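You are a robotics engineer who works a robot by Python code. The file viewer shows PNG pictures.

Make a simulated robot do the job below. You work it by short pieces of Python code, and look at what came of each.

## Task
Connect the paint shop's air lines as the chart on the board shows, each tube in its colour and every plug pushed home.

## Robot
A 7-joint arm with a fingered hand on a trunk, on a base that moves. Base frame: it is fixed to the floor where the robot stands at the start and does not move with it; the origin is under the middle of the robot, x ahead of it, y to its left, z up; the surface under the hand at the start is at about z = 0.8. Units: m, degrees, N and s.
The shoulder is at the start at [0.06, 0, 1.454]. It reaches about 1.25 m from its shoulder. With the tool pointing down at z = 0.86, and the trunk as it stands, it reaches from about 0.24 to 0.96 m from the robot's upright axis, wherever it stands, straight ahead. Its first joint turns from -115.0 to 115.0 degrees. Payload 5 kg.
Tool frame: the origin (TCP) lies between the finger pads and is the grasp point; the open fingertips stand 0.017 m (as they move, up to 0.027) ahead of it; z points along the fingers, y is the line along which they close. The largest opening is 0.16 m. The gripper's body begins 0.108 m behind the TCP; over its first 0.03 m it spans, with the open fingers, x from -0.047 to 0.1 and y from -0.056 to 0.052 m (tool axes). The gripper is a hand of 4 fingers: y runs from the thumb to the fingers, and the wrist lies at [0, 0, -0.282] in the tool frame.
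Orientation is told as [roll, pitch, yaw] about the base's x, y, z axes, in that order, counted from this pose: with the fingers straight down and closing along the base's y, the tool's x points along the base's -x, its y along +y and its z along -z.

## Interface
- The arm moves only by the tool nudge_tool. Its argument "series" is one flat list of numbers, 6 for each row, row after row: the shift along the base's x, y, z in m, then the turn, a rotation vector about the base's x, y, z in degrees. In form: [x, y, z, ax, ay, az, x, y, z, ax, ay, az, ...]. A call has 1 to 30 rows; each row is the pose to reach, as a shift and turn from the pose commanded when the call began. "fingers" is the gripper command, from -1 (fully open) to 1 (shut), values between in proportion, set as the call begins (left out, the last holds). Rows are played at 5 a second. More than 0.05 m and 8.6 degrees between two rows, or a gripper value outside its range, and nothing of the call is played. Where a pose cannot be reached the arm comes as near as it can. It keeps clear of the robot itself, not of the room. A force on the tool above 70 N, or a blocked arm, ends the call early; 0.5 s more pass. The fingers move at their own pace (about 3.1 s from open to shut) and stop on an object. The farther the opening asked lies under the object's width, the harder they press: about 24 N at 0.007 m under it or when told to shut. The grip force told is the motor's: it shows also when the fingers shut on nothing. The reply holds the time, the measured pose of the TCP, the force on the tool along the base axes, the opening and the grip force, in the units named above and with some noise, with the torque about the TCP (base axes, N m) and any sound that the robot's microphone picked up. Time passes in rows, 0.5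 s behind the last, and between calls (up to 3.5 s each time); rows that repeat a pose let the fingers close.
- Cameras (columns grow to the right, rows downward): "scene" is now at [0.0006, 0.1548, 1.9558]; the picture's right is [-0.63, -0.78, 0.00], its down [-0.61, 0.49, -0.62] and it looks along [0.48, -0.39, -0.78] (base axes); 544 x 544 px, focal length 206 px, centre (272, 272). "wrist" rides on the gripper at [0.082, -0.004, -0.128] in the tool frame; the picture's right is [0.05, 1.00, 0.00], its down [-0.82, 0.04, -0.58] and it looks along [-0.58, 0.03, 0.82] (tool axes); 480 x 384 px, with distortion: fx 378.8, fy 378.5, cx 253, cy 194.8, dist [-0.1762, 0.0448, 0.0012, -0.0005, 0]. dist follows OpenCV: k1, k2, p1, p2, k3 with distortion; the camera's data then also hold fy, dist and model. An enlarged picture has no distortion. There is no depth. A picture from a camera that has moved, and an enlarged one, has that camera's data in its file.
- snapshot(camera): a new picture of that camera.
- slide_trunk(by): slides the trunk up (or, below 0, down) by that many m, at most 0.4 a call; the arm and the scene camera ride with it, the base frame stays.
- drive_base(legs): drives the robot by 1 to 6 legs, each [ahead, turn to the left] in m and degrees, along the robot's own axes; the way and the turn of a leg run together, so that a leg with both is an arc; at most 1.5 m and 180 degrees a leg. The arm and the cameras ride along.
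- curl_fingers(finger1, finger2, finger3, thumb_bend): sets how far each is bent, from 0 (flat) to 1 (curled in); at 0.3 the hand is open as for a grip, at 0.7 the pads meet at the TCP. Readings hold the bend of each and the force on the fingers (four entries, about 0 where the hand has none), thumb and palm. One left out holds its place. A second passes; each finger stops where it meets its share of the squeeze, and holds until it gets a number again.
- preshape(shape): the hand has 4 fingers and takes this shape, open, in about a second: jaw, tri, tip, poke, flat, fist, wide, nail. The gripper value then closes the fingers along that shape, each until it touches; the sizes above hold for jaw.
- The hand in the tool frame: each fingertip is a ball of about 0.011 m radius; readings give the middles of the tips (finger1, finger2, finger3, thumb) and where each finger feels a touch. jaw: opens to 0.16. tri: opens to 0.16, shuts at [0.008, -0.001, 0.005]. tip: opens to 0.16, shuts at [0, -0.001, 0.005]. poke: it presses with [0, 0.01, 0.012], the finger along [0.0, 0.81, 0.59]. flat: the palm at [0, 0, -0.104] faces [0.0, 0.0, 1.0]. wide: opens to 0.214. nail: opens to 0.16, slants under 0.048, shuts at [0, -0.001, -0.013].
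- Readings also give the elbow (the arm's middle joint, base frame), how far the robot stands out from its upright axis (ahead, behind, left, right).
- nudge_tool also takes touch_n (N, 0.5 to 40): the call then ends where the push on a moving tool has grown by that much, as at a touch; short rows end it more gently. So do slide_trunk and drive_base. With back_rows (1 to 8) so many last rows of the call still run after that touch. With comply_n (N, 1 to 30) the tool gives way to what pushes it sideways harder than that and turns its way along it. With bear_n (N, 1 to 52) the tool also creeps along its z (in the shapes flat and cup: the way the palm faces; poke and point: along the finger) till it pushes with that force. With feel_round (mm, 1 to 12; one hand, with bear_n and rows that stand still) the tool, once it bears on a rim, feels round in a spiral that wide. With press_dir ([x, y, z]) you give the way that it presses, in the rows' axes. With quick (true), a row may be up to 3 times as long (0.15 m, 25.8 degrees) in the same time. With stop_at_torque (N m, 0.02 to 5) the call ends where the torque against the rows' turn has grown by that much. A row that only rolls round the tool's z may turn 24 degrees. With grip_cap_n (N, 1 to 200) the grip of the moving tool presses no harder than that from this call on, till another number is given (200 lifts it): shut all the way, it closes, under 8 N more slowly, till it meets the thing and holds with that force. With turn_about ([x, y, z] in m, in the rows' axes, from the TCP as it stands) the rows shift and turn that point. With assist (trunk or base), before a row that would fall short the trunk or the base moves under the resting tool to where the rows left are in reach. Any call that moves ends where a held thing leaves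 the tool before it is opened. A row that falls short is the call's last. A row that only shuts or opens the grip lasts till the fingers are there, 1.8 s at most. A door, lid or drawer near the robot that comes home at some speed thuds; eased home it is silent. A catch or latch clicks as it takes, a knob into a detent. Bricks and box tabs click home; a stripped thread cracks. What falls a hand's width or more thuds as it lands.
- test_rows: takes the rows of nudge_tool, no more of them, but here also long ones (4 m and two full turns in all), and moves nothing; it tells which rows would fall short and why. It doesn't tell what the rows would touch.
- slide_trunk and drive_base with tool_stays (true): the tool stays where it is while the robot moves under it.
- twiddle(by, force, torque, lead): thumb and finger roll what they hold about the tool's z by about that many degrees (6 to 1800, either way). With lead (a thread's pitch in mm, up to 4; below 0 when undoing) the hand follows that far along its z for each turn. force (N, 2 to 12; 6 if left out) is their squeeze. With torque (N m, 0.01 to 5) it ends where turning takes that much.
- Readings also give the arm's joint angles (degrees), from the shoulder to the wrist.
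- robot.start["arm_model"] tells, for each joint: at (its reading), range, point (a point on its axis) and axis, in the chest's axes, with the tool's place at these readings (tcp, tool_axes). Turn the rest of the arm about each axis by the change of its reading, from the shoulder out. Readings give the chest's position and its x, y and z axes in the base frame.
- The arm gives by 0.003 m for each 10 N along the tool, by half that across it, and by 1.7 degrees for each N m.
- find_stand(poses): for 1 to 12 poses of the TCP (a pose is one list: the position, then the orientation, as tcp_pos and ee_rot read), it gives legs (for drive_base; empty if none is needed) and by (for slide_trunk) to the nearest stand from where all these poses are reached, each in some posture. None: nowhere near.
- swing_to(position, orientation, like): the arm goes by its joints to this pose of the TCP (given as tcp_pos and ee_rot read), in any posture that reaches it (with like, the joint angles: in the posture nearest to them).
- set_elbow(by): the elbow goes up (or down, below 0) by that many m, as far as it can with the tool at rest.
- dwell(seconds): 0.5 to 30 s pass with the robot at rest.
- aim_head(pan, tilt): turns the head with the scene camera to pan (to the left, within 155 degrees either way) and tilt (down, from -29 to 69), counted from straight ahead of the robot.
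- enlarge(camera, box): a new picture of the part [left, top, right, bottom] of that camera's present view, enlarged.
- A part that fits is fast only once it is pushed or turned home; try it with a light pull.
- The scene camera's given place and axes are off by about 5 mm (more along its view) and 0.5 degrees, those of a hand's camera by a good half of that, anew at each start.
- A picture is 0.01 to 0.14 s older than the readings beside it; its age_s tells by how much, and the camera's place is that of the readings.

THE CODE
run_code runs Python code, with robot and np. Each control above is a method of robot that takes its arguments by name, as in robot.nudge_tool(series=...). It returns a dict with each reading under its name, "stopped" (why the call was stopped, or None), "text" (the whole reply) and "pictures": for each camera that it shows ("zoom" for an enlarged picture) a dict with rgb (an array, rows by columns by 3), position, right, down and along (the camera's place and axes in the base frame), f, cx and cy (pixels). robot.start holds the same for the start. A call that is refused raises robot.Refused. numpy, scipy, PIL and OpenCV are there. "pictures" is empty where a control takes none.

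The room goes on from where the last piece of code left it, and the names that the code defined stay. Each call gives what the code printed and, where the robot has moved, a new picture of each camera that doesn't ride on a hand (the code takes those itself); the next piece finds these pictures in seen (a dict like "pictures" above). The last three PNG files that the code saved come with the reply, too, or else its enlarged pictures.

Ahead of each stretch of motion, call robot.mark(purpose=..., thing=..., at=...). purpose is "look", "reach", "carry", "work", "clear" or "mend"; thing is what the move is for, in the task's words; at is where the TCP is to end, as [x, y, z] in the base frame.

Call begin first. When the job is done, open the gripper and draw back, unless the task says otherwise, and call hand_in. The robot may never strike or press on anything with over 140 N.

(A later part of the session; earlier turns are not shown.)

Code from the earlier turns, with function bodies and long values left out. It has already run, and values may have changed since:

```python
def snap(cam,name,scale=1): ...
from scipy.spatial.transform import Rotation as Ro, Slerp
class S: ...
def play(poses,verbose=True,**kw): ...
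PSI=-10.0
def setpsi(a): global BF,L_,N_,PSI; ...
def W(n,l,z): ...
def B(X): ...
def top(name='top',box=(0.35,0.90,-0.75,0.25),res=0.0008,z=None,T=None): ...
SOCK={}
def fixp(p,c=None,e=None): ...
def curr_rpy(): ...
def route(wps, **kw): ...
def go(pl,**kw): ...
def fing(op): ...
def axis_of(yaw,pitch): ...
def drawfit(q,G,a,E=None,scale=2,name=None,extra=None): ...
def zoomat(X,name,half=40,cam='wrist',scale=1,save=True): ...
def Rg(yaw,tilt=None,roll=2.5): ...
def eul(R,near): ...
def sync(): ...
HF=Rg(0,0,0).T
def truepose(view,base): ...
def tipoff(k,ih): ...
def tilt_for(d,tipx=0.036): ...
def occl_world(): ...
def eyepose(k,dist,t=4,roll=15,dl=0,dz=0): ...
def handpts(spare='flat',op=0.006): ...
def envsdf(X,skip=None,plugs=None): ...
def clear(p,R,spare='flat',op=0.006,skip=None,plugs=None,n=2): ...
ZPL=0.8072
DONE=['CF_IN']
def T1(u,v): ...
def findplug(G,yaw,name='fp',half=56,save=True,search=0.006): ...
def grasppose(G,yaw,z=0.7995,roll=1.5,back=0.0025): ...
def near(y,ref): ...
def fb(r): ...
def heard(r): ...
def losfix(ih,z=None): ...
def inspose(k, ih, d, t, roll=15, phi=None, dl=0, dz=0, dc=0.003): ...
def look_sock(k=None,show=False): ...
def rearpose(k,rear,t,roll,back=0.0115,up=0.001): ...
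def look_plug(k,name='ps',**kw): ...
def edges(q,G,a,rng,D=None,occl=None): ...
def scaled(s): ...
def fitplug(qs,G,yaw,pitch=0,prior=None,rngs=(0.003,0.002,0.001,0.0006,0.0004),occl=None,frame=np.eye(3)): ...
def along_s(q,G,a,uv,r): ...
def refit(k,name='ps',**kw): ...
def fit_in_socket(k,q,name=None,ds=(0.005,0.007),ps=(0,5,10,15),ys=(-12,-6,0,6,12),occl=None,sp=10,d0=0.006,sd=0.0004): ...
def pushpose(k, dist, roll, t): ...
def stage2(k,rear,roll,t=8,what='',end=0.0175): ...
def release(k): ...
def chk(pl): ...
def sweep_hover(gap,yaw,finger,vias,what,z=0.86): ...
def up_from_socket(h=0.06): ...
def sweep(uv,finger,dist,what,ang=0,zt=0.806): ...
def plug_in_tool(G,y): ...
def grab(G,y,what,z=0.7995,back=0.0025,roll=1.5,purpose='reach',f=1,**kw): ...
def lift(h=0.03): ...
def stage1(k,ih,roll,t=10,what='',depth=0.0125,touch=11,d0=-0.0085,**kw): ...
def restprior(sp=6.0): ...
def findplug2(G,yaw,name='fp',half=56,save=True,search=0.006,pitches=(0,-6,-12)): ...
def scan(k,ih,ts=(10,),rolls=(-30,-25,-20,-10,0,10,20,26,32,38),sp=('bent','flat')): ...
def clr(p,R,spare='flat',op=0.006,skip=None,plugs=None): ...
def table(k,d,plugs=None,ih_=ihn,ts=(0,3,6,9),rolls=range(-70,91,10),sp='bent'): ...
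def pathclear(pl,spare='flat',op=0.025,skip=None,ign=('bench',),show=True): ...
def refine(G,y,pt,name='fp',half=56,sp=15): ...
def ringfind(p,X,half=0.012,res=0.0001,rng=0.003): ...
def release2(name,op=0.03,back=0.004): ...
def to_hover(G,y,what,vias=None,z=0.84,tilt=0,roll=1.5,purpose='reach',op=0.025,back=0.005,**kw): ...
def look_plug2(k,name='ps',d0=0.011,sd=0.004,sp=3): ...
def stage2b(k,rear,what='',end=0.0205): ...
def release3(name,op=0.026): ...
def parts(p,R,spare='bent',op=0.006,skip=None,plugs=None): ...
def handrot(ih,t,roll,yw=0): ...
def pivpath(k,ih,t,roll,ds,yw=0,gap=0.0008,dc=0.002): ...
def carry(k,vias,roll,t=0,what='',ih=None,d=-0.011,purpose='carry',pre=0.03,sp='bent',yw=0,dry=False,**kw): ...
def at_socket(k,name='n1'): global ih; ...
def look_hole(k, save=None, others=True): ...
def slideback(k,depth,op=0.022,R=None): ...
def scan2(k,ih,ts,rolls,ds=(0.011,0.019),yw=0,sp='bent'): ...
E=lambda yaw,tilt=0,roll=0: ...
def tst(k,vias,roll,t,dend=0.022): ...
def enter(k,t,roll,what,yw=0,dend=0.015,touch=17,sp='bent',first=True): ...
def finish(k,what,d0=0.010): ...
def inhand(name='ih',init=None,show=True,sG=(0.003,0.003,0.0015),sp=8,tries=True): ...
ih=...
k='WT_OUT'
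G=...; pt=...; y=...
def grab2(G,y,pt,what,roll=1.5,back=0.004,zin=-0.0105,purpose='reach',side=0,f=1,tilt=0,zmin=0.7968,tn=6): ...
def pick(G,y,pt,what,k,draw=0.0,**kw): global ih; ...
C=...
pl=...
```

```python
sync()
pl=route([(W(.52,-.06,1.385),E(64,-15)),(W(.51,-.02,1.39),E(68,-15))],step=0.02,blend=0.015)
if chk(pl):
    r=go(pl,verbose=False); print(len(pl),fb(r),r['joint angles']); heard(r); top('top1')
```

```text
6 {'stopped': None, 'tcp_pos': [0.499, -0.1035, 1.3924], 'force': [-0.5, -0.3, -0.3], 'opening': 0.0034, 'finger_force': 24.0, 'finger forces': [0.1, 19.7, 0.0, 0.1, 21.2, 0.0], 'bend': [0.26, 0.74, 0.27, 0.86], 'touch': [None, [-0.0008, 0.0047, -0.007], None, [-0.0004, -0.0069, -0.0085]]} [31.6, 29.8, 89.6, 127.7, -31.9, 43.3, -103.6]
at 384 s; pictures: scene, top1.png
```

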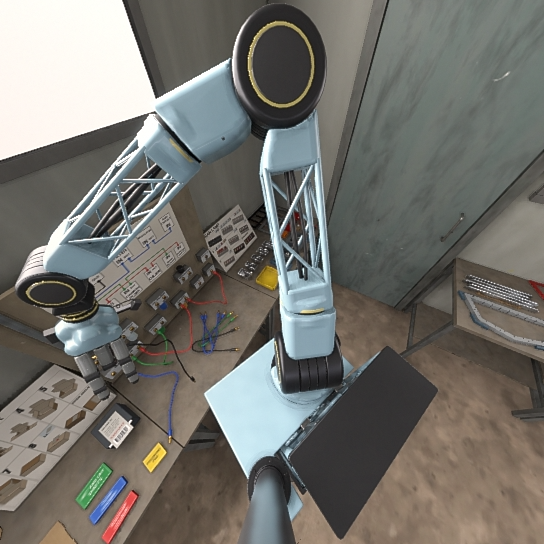

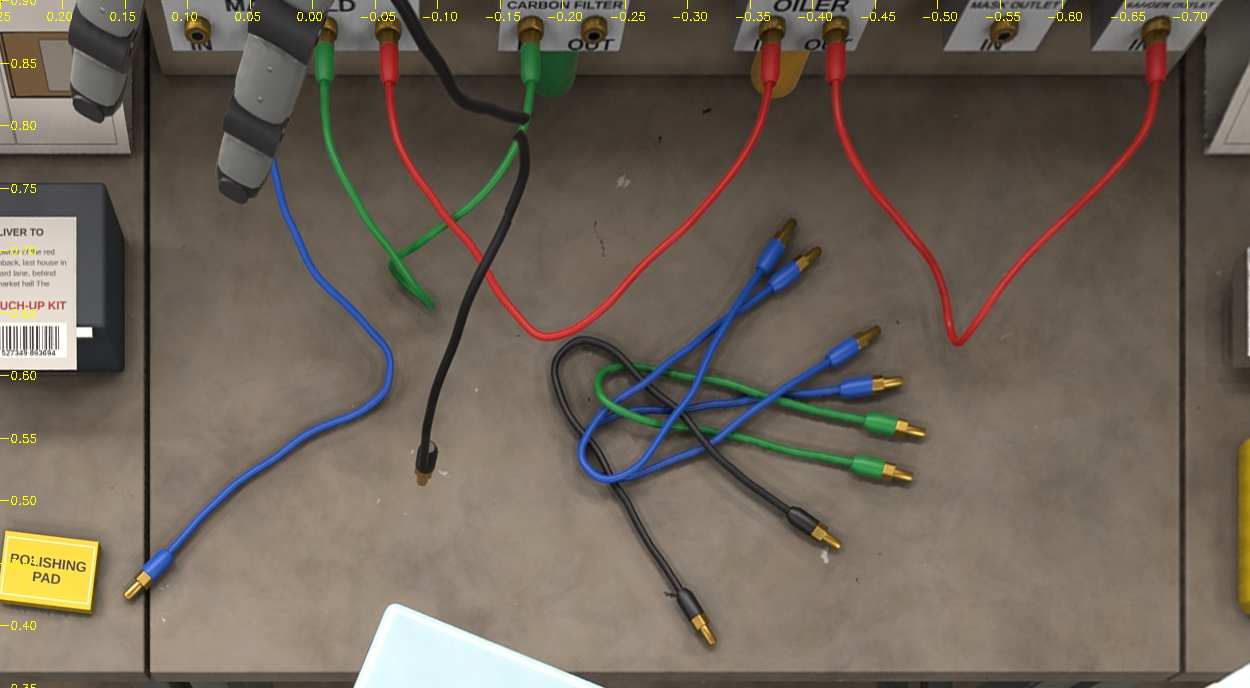

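```python
ih=inhand('ih',init=ih,sG=(0.0005,0.003,0.002),sp=3,tries=False,show=False)
r=carry(k,[(W(.525,-.055,1.30),E(70,-12)),(W(.535,-.07,1.13),E(66,-6)),(W(.58,-.085,1.06),E(42,0,4)),(W(.66,-.10,1.045),E(12,0,14))],20,t=0,what='black tube: plug to water trap OUT',ih=ih,step=0.03,blend=0.025)
if r and not r['stopped']: at_socket(k); top('top1')
```

```text
in hand G [-6.  -1.8 -7. ] yaw -0.0 pitch 1.8 inl 0.92 score 34 scale 0.995
clear 254 250 245 241 239 238 236 234 226 207 186 169 155 143 132 117 95 68 36 26 boxWT
20 {'stopped': None, 'clock': 392.4, 'tcp_pos': [0.7127, -0.2209, 1.0437], 'ee_rot': [20.4, 1.6, -8.5], 'force': [0.0, -0.8, -0.3], 'moment': [-0.01, 0.02, 0.05], 'opening': 0.0038, 'finger_force': 24.0, 'joint angles': [4.7, 66.5, 43.7, 96.1, -35.7, 34.4, -64.0]}
{'stopped': None, 'tcp_pos': [0.7127, -0.2209, 1.0437], 'force': [0.0, -0.8, -0.3], 'opening': 0.0038, 'finger_force': 24.0, 'finger forces': [0.0, 20.3, 0.0, 0.0, 21.9, 0.0], 'bend': [0.26, 0.74, 0.27, 0.86], 'touch': [None, [-0.0006, 0.0051, -0.0074], None, [0.0015, -0.0064, -0.0083]]}
holes [('WT_IN', 0.6, [-0.2, -0.5]), ('WT_OUT', 0.6, [-0.4, -0.5]), ('CF_OUT', 0.59, [-0.9, -2.3])] offset [-0.7 -0.6  0.1]
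in hand G [-5.8 -1.8 -7.2] yaw 0.1 pitch 0.9 inl 0.95 score 34 scale 0.997
tip from mouth (n,l,z) mm [-11.6   0.5  -1.5] plug yaw 0.7 pitch -0.8
at 394 s; pictures: scene, ih.png, n1.png, top1.png
```

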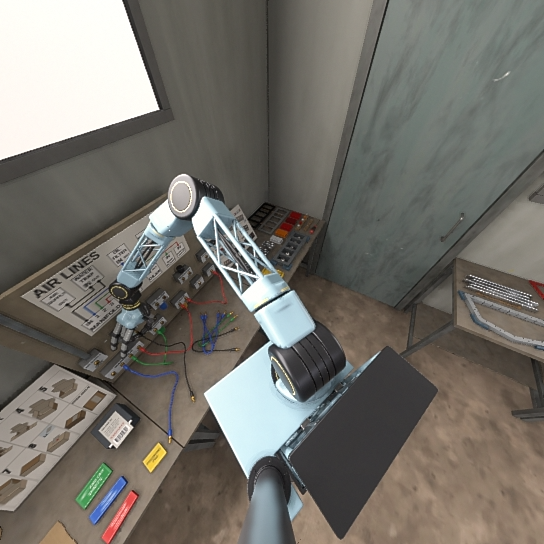

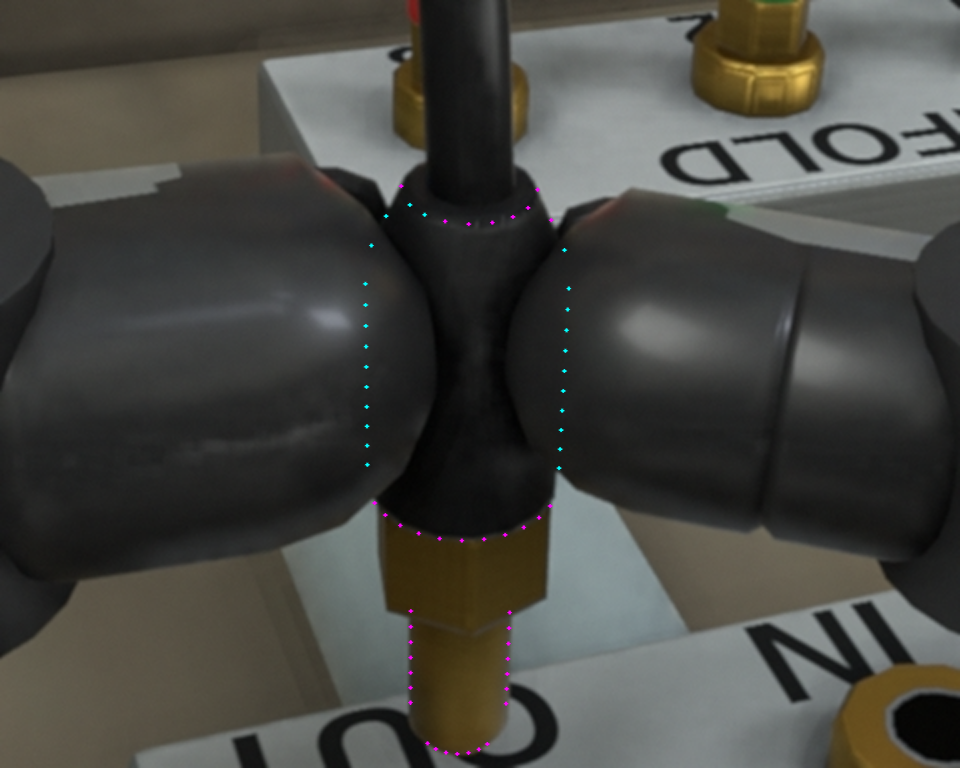

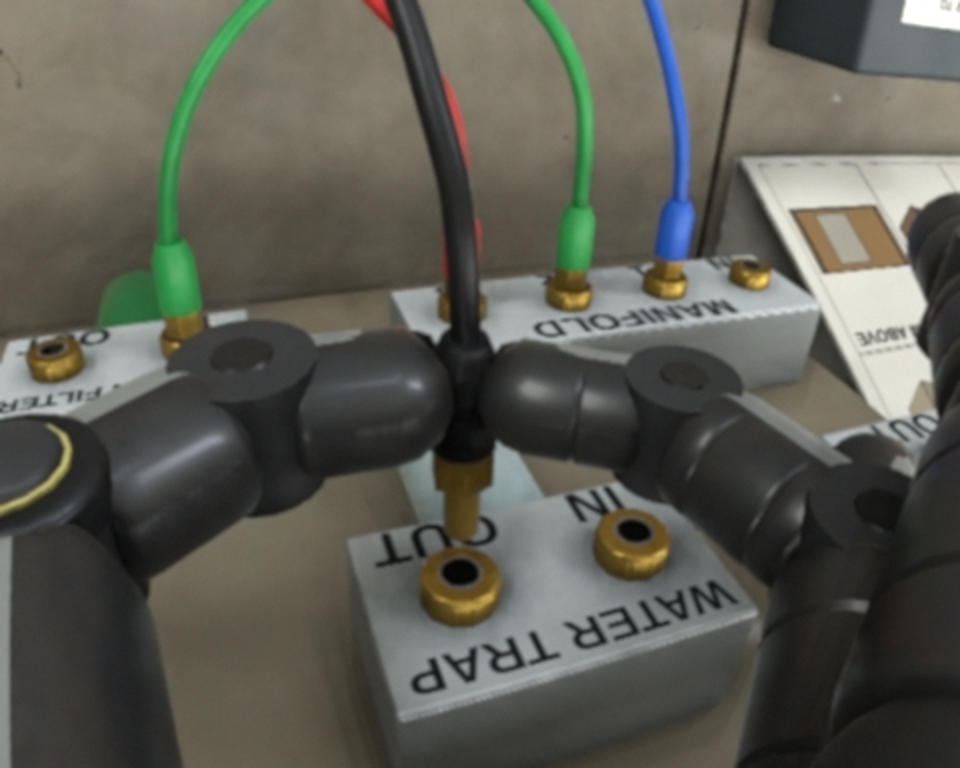

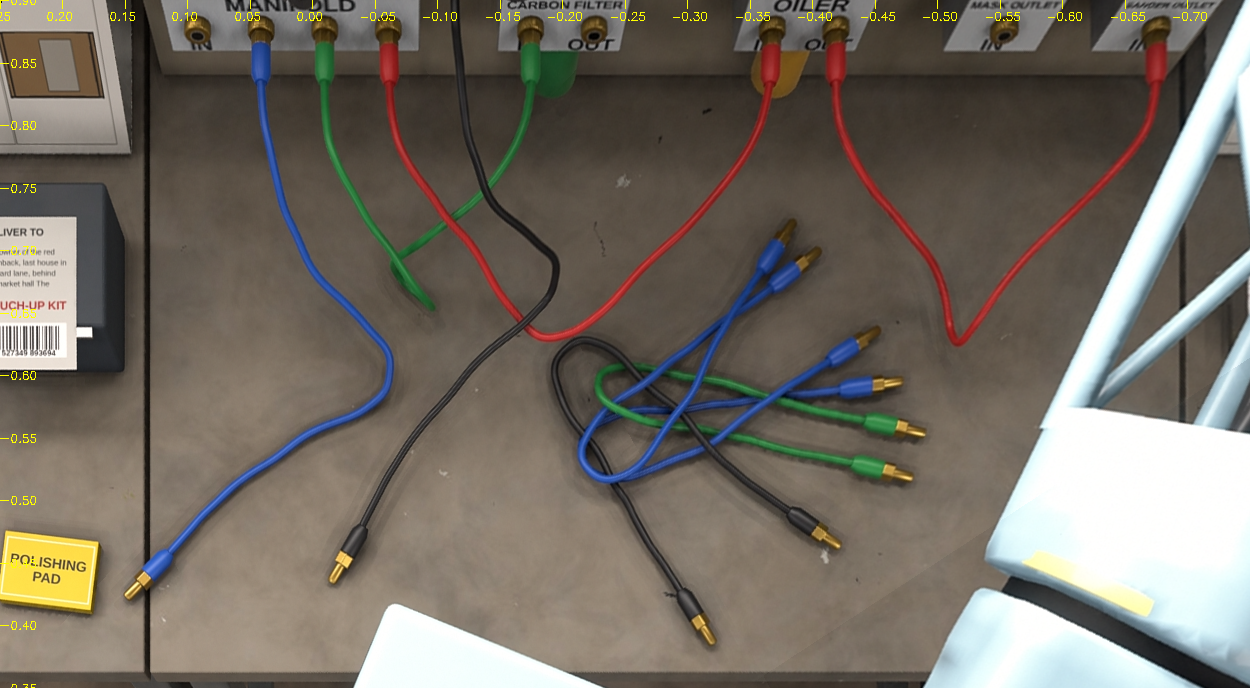

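```python
r=enter(k,0,20,'black tube: plug into water trap OUT',dend=0.0255,touch=25)
```

```text
holes [('WT_OUT', 0.41, [-0.5, -1.5]), ('CF_OUT', 0.59, [-1.3, -3.3])] offset [-1.  -0.8 -0.5]
tip from mouth (n,l,z) mm [-4.3 -1.4  0.9] plug yaw -0.3 pitch 0.1
clear 18 17 15 14 13 12 11 11 10 10 9 8 8 6 5 board
{'stopped': None, 'tcp_pos': [0.7268, -0.2249, 1.0442], 'force': [0.1, 0.3, -0.9], 'opening': 0.0037, 'finger_force': 24.2, 'finger forces': [0.1, 20.4, 0.0, 0.0, 22.4, 0.1], 'bend': [0.26, 0.74, 0.27, 0.86], 'touch': [None, [0.0012, 0.0044, -0.0069], None, [0.0005, -0.0066, -0.0083]]}
{'stopped': None, 'tcp_pos': [0.7425, -0.2263, 1.0459], 'force': [-20.1, 0.4, 0.6], 'opening': 0.0035, 'finger_force': 24.0, 'finger forces': [0.1, 22.4, 0.0, 0.0, 25.7, 0.1], 'bend': [0.26, 0.74, 0.27, 0.86], 'touch': [None, [0.0011, 0.0052, -0.0051], None, [0.0003, -0.0068, -0.0061]]}
['heard: snap']
at 398 s; pictures: scene, n2.png
```

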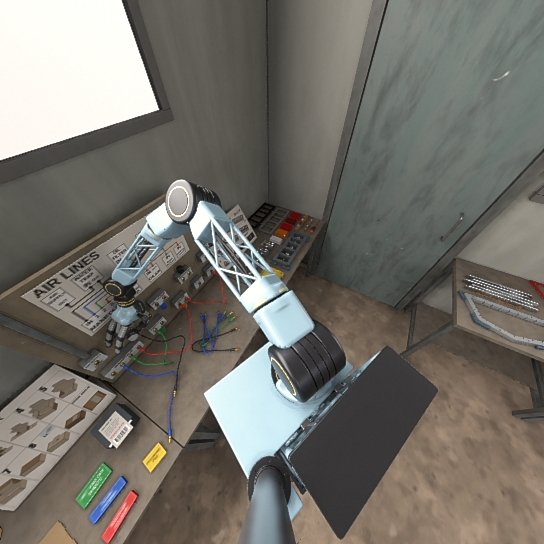

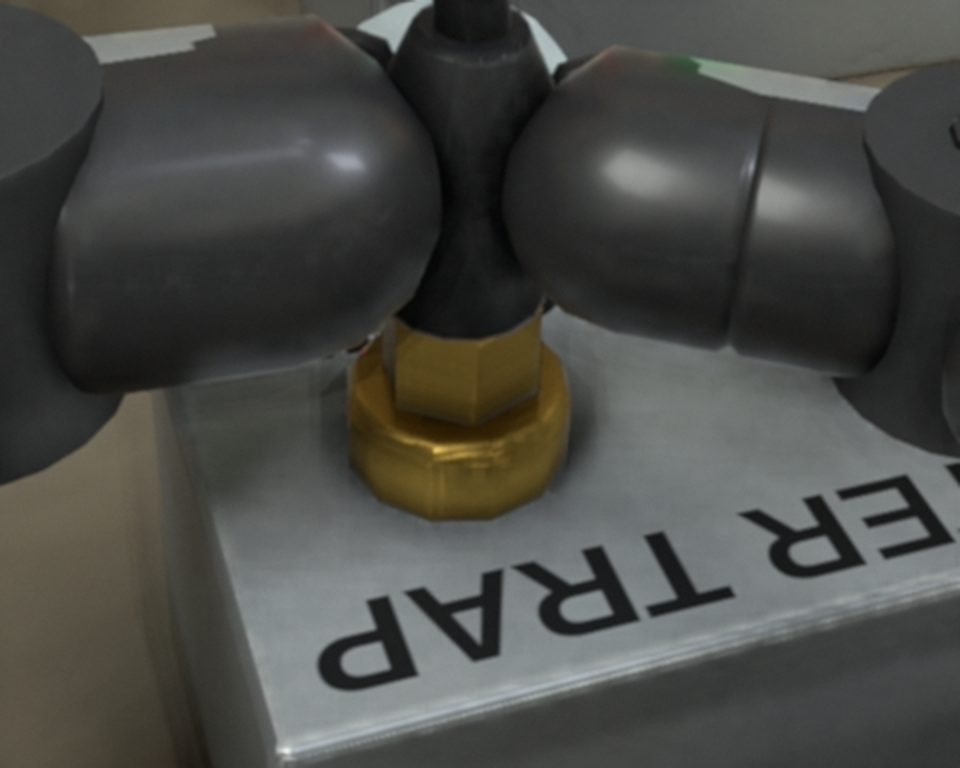

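```python
DONE.append('WT_OUT')
def release2(name,op=0.026):
    p=S.p-N_*0.014-S.R[:,2]*0.03
    robot.mark(purpose='clear',thing='plug seated in '+name,at=[float(x) for x in p])
    pl=[(S.p-N_*0.005,S.R),(S.p-N_*0.008,S.R),(S.p-N_*0.010-S.R[:,2]*0.004,S.R),(S.p-N_*0.012-S.R[:,2]*0.014,S.R),(p,S.R)]
    r=play(pl,fingers=fing(op),verbose=False); print(fb(r)); heard(r); S.rpy=curr_rpy(); return r
release2('water trap OUT')
top('top1')
```

```text
{'stopped': None, 'tcp_pos': [0.7337, -0.236, 1.0727], 'force': [0.6, 0.0, -0.1], 'opening': 0.0241, 'finger_force': 0.1, 'finger forces': [0.0, 0.0, 0.1, 0.0, 0.0, 0.0], 'bend': [0.05, 0.69, 0.04, 0.53], 'touch': None}
at 400 s; pictures: scene, top1.png
```

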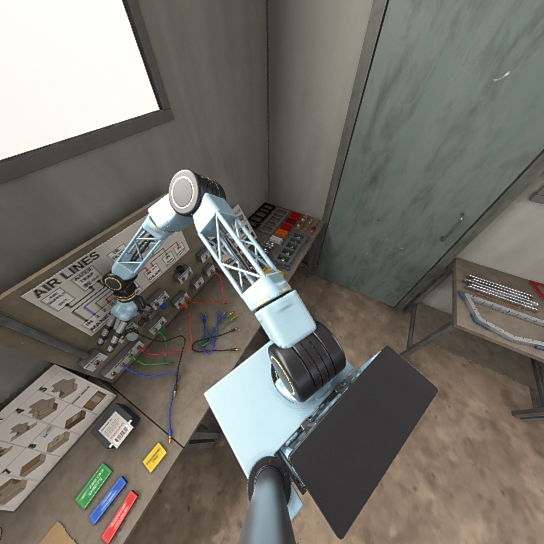

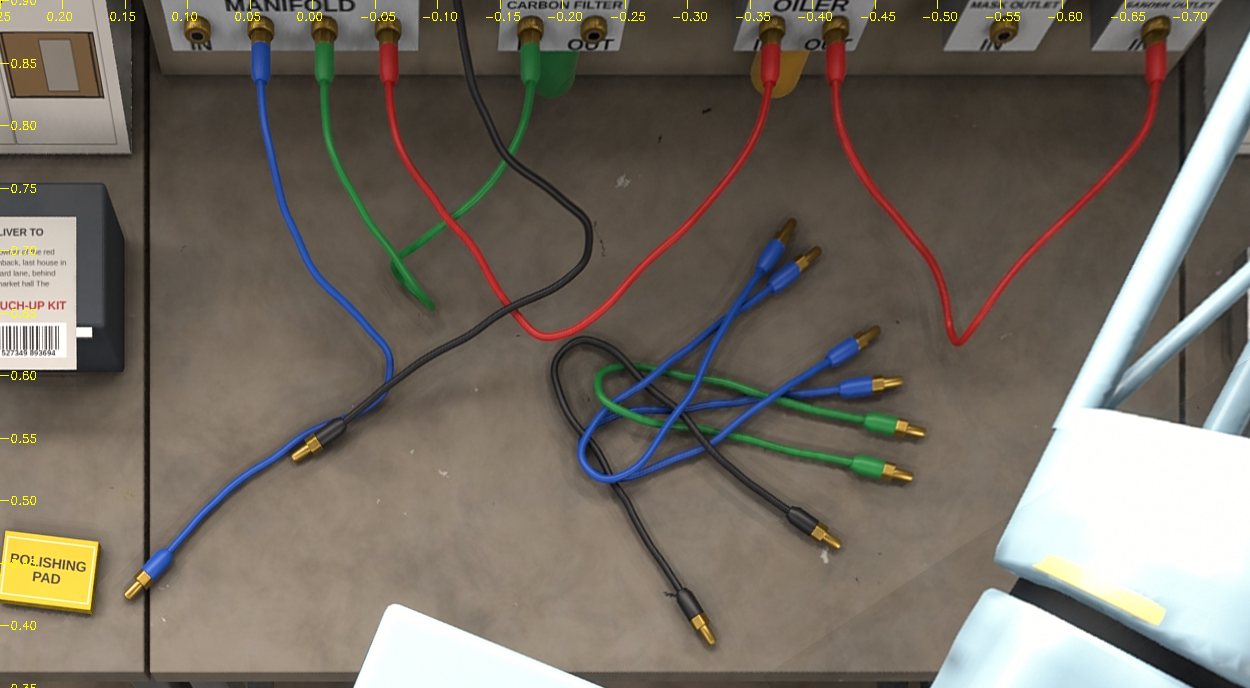

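```python
sync(); G=W(0.553,-0.014,ZPL); y=122+PSI
r=to_hover(G,y,'black tube: loose plug',vias=[(W(0.66,-0.06,1.13),E(20,0,8)),(W(0.55,0.0,1.03),E(90,0,2))],z=0.845)
if r: G,y,pt=findplug2(G,y,search=0.012,pitches=(0,-6,-12,-18))
```

```text
clear 27 48 73 90 87 86 86 86 90 100 114 129 137 123 106 100 99 101 board
18 {'stopped': None, 'clock': 403.7, 'tcp_pos': [0.5419, -0.1071, 0.8465], 'ee_rot': [1.6, -0.2, 112.6], 'force': [0.8, 0.4, 0.4], 'moment': [-0.01, -0.03, 0.03], 'opening': 0.0256, 'finger_force': 0.0, 'joint angles': [-18.0, 76.9, 32.2, 107.6, -90.5, 31.9, -116.4]}
plug [ 0.5526 -0.0099  0.8073] yaw 115.6 pitch 0.2 inl 0.71 score 30
plug [ 0.5527 -0.0101  0.8075] yaw 115.8 pitch -1.7 inl 0.64 score 28
at 404 s; pictures: scene, n1.png, fp.png
```

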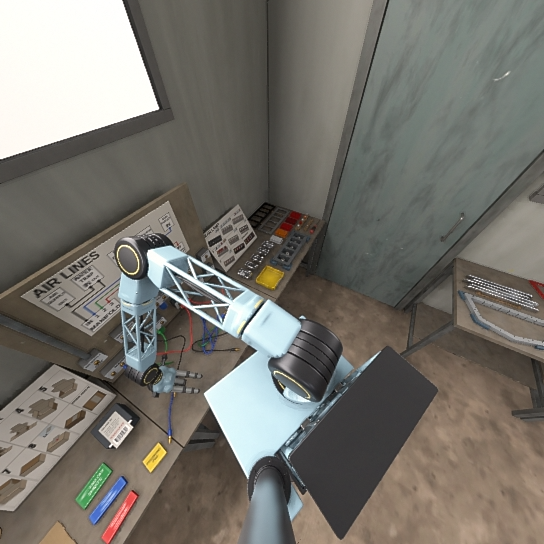

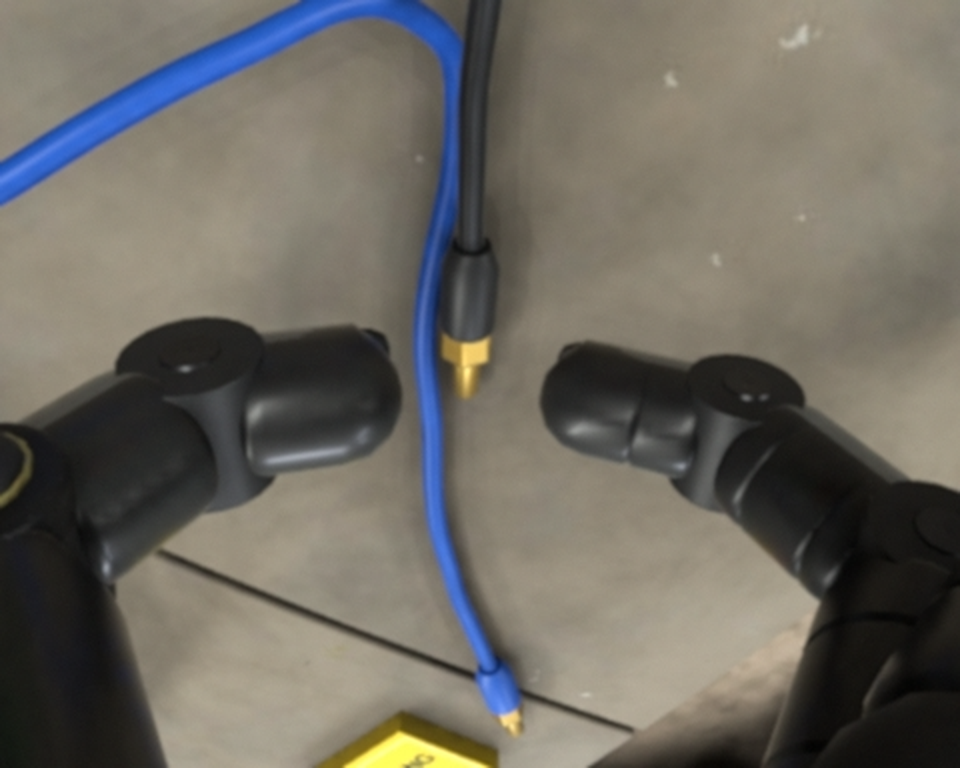

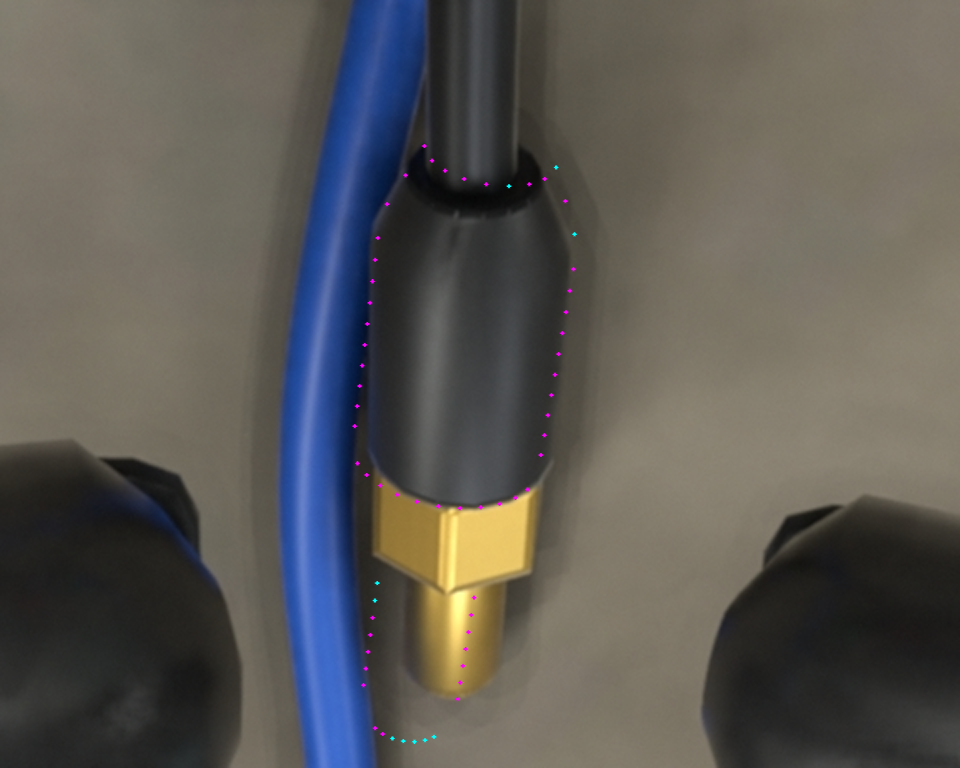

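```python
sync()
def findplug3(G,yaw,name='fp',half=56,search=0.004,pitches=(0,-6,-12,-18,-24),dyaw=(-5,0,5)):
    q=fixp(zoomat(G+axis_of(yaw,0)*0.008,name,half,save=False)); oc=occl_world(); C=[]
    v=G-q['position']; v/=np.linalg.norm(v)
    for p0 in pitches:
        z=ZPL+max(0,-np.sin(np.radians(p0))*0.035+0.0035-0.007) if p0<-9 else ZPL-np.sin(np.radians(p0))*0.018
        Gz=G+v*(z-G[2])/v[2]
        for dx in np.arange(-search,search+1e-6,0.002):
            for dy in np.arange(-search,search+1e-6,0.002):
                for da in dyaw:
                    g=Gz+axis_of(yaw,0)*dx+axis_of(yaw+90,0)*dy
                    C.append((edges(q,g,axis_of(yaw+da,p0),0.0012,occl=oc)[2].sum(),g,yaw+da,p0))
    C.sort(key=lambda c:-c[0]); best=None
    for _,g,y,p0 in C[:10]:
        f=fitplug([q],g,y,p0,prior=restprior(15),occl=oc,rngs=(0.002,0.0012,0.0008,0.0005)); s=f[4][0][2].sum()*f[3]
        if best is None or s>best[0]: best=(s,f)
    G,y,p,inl,E_=best[1]; print('plug',B(G),'yaw %.1f pitch %.1f inl %.2f score %.0f'%(y-PSI,p,inl,best[0])); S.fq=best[0]
    drawfit(q,G,axis_of(y,p),E_[0],2,name); return G,y,p
G,y,pt=findplug3(G,121+PSI)
```

```text
plug [ 0.5537 -0.0119  0.8115] yaw 121.5 pitch -13.3 inl 0.81 score 42
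at 404 s; pictures: fp.png
```

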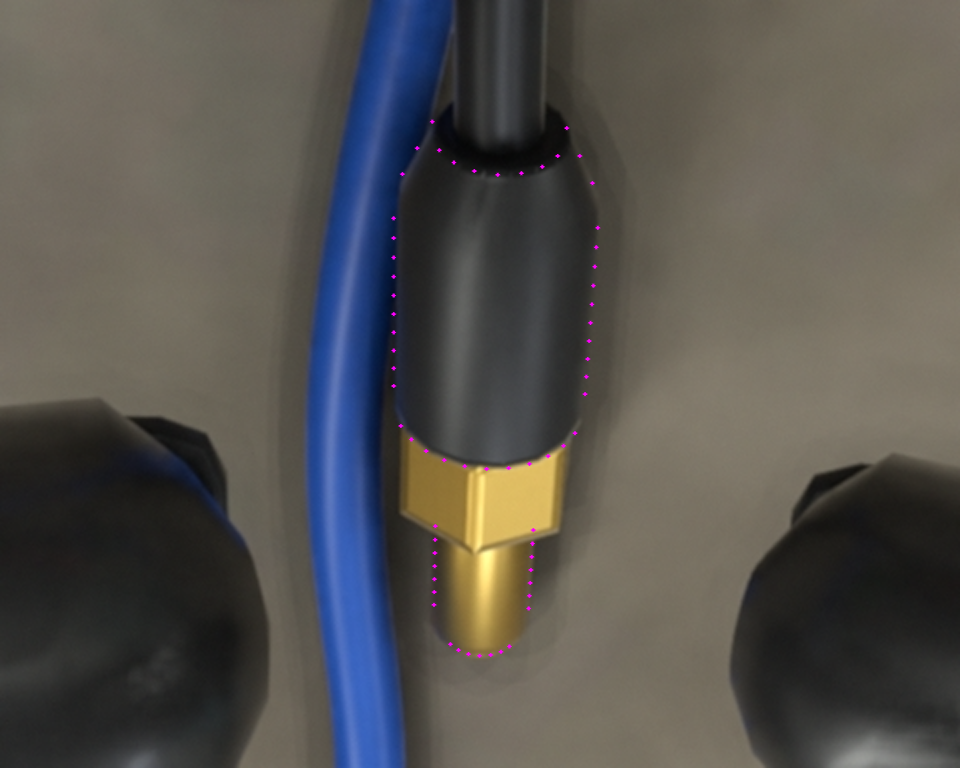

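```python
k='M_IN'
ok=pick(G,y,pt,'black tube: loose plug',k,roll=0.5,zin=-0.0085,back=0.0035); snap('wrist','n1',2)
scan2(k,ih,(0,3,6,9),range(-30,-10,3),ds=(0.011,0.019))
```

```text
{'stopped': None, 'tcp_pos': [0.5434, -0.1078, 0.8051], 'force': [1.1, 0.2, 0.6], 'opening': 0.0256, 'finger_force': 0.0, 'finger forces': [0.0, 0.1, 0.0, 0.0, 0.1, 0.0], 'bend': [0.02, 0.69, 0.03, 0.54], 'touch': None}
plug in tool [-4.8 -2.2 -7.4]
{'stopped': None, 'tcp_pos': [0.5433, -0.1077, 0.8051], 'force': [0.2, -0.2, 0.6], 'opening': 0.0054, 'finger_force': 24.2, 'finger forces': [0.0, 18.9, 1.6, 0.0, 19.2, 0.0], 'bend': [0.14, 0.74, 0.14, 0.59], 'touch': [None, [-0.0025, 0.005, -0.0075], [-0.0295, 0.1083, 0.008], [-0.0011, -0.0078, -0.0094]]}
expected in hand [-5.3 -1.  -6.2] [ -0.2 -12.8]
in hand G [-5.8 -2.  -6.2] yaw -0.9 pitch -13.3 inl 0.76 score 26 scale 1.000
{'stopped': None, 'tcp_pos': [0.542, -0.1084, 0.8302], 'force': [-0.6, 0.0, -0.4], 'opening': 0.0053, 'finger_force': 23.9, 'finger forces': [0.0, 19.5, 0.0, 0.0, 19.5, 0.0], 'bend': [0.24, 0.74, 0.18, 0.59], 'touch': [None, [-0.002, 0.0055, -0.0069], None, [-0.0014, -0.0079, -0.0092]]}
in hand G [-5.7 -2.1 -6.3] yaw -1.6 pitch -13.2 inl 0.86 score 30 scale 0.996
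good grip
M_IN t 0 -30:1/-7 -27:2/-5 -24:4/-3 -21:6/-1 -18:4/1 -15:2/1 -12:-1/-1
M_IN t 3 -30:0/-6 -27:2/-5 -24:4/-3 -21:4/-1 -18:2/1 -15:-0/2 -12:-2/-1
M_IN t 6 -30:1/-6 -27:3/-4 -24:4/-2 -21:4/-0 -18:2/2 -15:-0/2 -12:-2/-1
M_IN t 9 -30:1/-5 -27:3/-4 -24:5/-2 -21:4/0 -18:2/2 -15:-0/2 -12:-2/-1
at 409 s; pictures: scene, ih.png, n1.png
```

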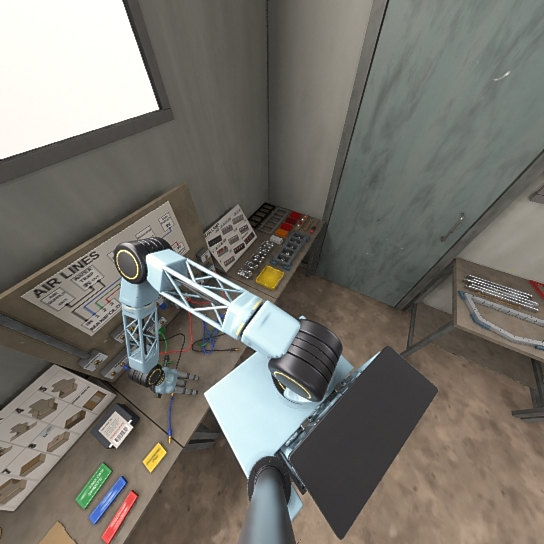

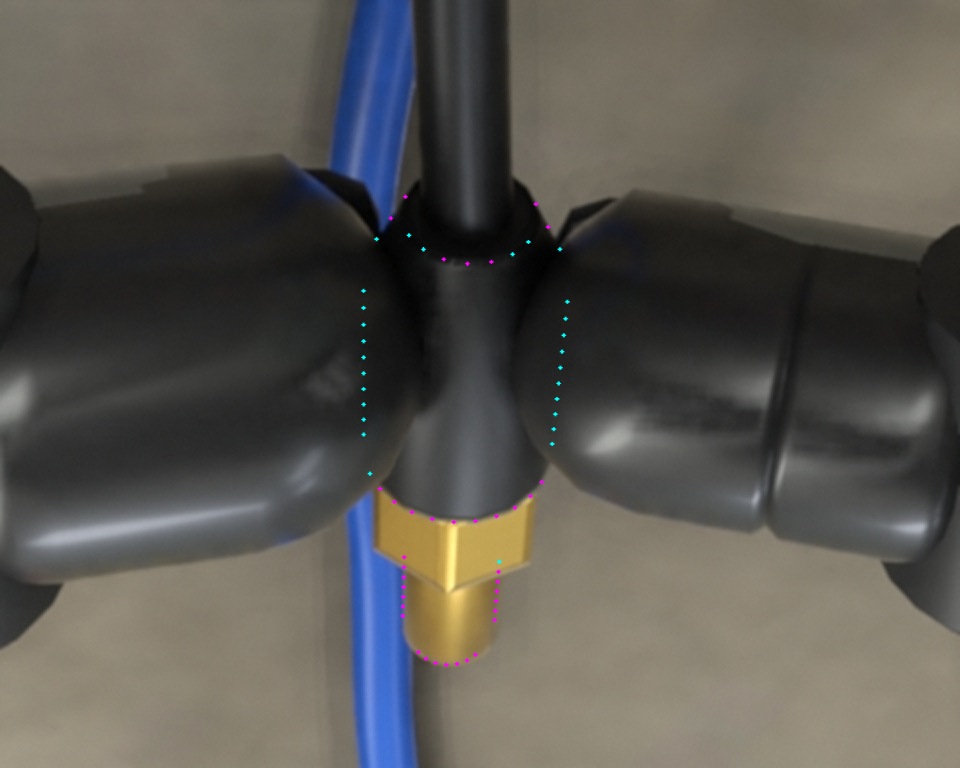

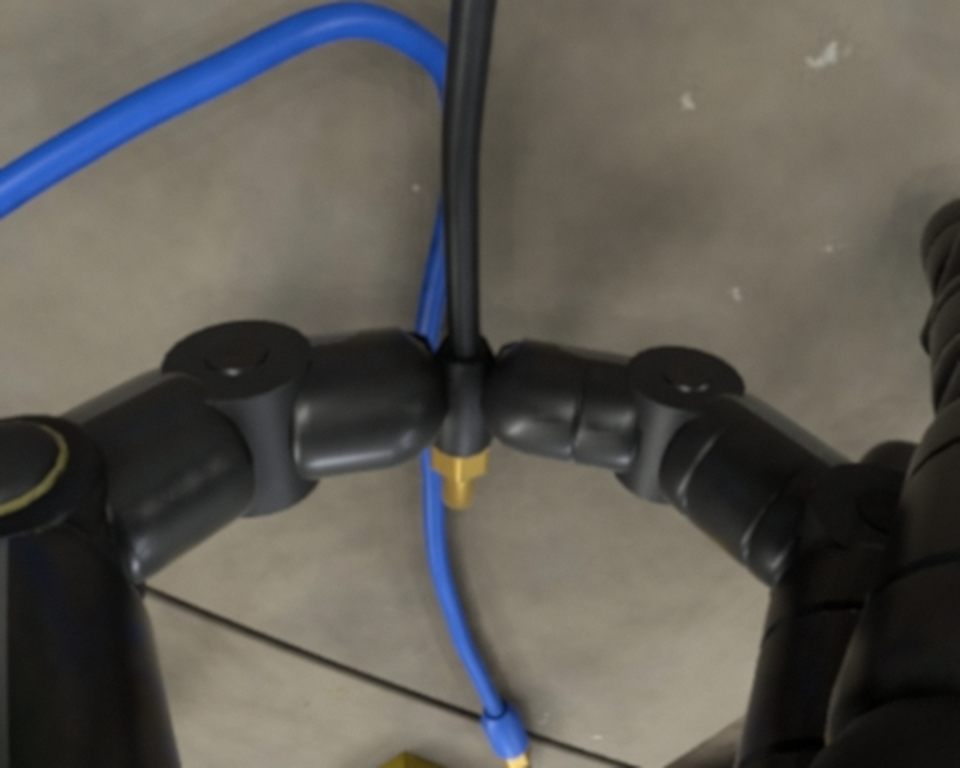

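```python
for ro,yw in((-18,0),(-18,2.5),(-20,2.5),(-22,2.5),(-20,3.5)):
    p,R=pivpath(k,ih,1,ro,[0.018],yw)[0]
    print(ro,yw,parts(p,R,'bent',0.005,k),'|',parts(p-N_*0.002,R,'flat',0.02,k))
r=carry(k,[(W(.56,0.02,0.90),E(95,-3,0)),(W(.61,0.07,0.95),E(45,-8,-8)),(W(.675,.08,0.935),E(8,-13,-17))],-20,t=1,yw=2.5,what='black tube: plug to manifold IN',ih=ih,step=0.03,blend=0.02,pre=0.025)
if r and not r['stopped']:
    look_hole(k); ih=inhand('ih',init=ih,sG=(0.0008,0.003,0.0015),sp=5); tipoff(k,ih); snap('wrist','n1',2)
```

```text
-18 0 th-plugM1 4  f3-posterL 2  palm-bossAS 5   | th-plugM1 3  palm-bossAS 6  
-18 2.5 th-plugM1 4  f3-posterL 6  palm-bossAS 3   | th-plugM1 4  palm-bossAS 5  
-20 2.5 th-plugM1 5  f3-posterL 4  palm-bossAS 5   | th-plugM1 5  palm-bossAS 6  
-22 2.5 th-plugM1 7  f3-posterL 3  palm-bossAS 7   | th-plugM1 6  palm-bossAS 8  
-20 3.5 th-plugM1 5  f3-posterL 6  palm-bossAS 4   | th-plugM1 5  palm-bossAS 6  
clear 25 45 66 82 89 91 94 98 100 100 95 87 79 71 56 31 13 11 plugM1
18 {'stopped': None, 'clock': 412.8, 'tcp_pos': [0.7366, -0.0486, 0.9182], 'ee_rot': [-16.4, -9.7, 2.1], 'force': [-18.5, -7.1, 24.9], 'moment': [2.41, 1.62, 2.17], 'opening': 0.0053, 'finger_force': 24.1, 'joint angles': [-27.8, 79.5, 40.4, 83.3, -86.3, 55.9, -13.4]}
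{'stopped': None, 'tcp_pos': [0.7366, -0.0486, 0.9182], 'force': [-18.5, -7.1, 24.9], 'opening': 0.0053, 'finger_force': 24.1, 'finger forces': [32.1, 19.4, 0.1, 0.1, 19.5, 0.0], 'bend': [0.19, 0.74, 0.19, 0.59], 'touch': [[0.0367, 0.1149, 0.0061], [-0.0019, 0.0044, -0.0071], None, [-0.0009, -0.0088, -0.008]]}
holes [('M_IN', 0.41, [0.3, 0.8])] offset [0.4 0.3 0.5]
in hand G [-5.5 -2.  -6.7] yaw -0.7 pitch -11.8 inl 0.88 score 31 scale 0.992
tip from mouth (n,l,z) mm [-18.5   1.5   9. ] plug yaw 7.5 pitch -1.6
at 413 s; pictures: scene, ih.png, n1.png
```

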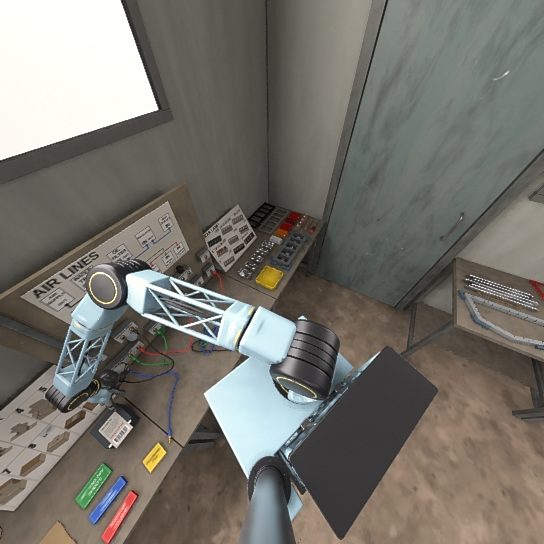

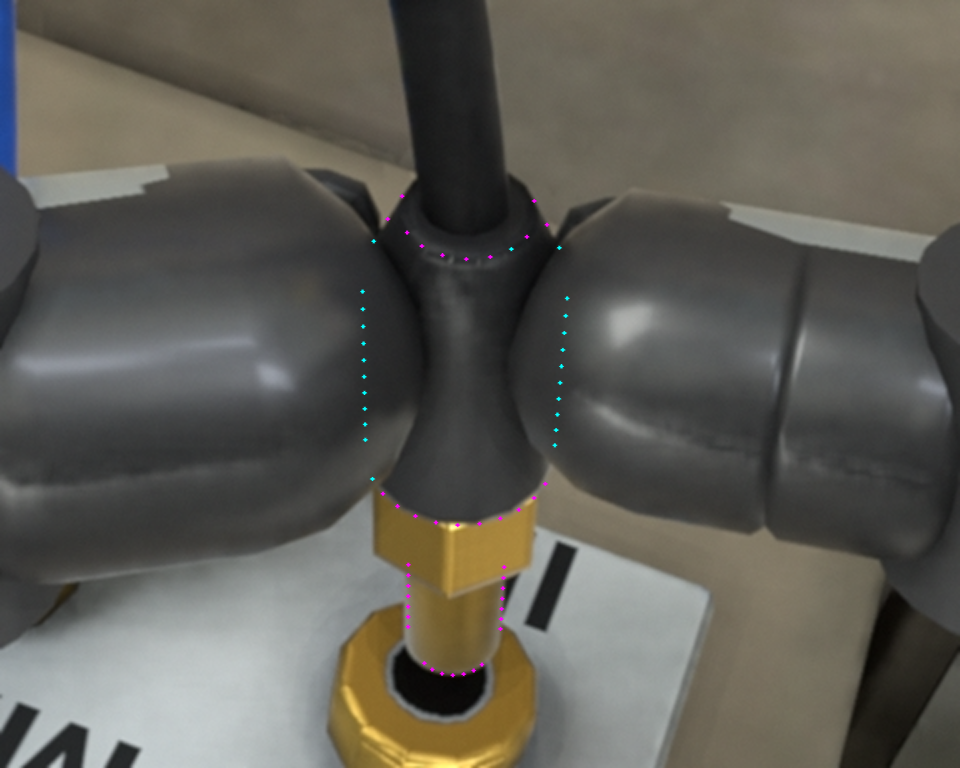

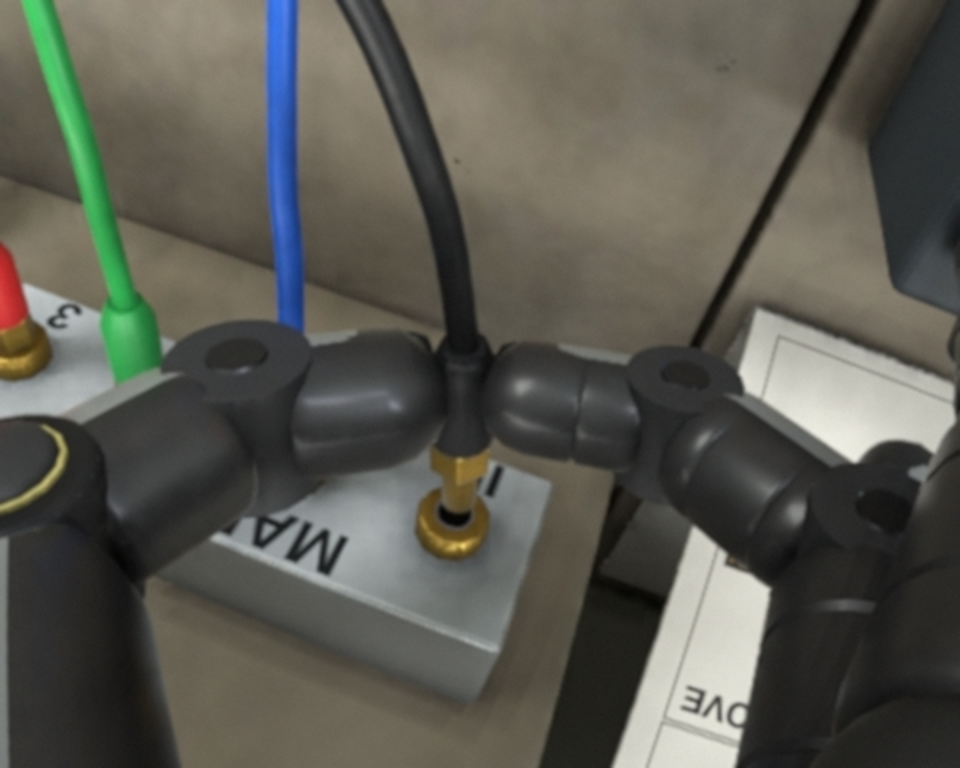

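```python
tp=S.p+S.R@np.array([0.0367,0.1149,0.0061]); print('touch at',B(tp))
p1,R1=pivpath(k,S.ih_prev if hasattr(S,'ih_prev') else (np.array([-0.0057,-0.0021,-0.0063]),-1.6,-13.2),1,-20,[-0.011],2.5)[0]
S.p,S.R=p1,R1
robot.mark(purpose='mend',thing='lift the spare finger off the parcel',at=[float(x) for x in p1+[0,0,0.03]-N_*0.01])
R2=handrot(ih,1,-8,0)
r=play([(p1+[0,0,0.012]-N_*0.006,R1),(p1+[0,0,0.025]-N_*0.01,Ro.from_rotvec(Ro.from_matrix(R2@R1.T).as_rotvec()*0.4).as_matrix()@R1)],verbose=False); print(fb(r)); heard(r)
sync(); top('top1',box=(0.35,0.90,-0.15,0.55),res=0.0007); snap('wrist','n1',2)
```

```text
touch at [0.6859 0.1725 0.8721]
{'stopped': None, 'tcp_pos': [0.7339, -0.0497, 0.9352], 'force': [0.7, -0.4, 0.7], 'opening': 0.0053, 'finger_force': 24.0, 'finger forces': [0.0, 19.5, 0.0, 0.0, 19.6, 0.0], 'bend': [0.25, 0.74, 0.19, 0.59], 'touch': [None, [-0.002, 0.0047, -0.0069], None, [-0.0023, -0.0082, -0.0089]]}
at 414 s; pictures: scene, top1.png, n1.png
```

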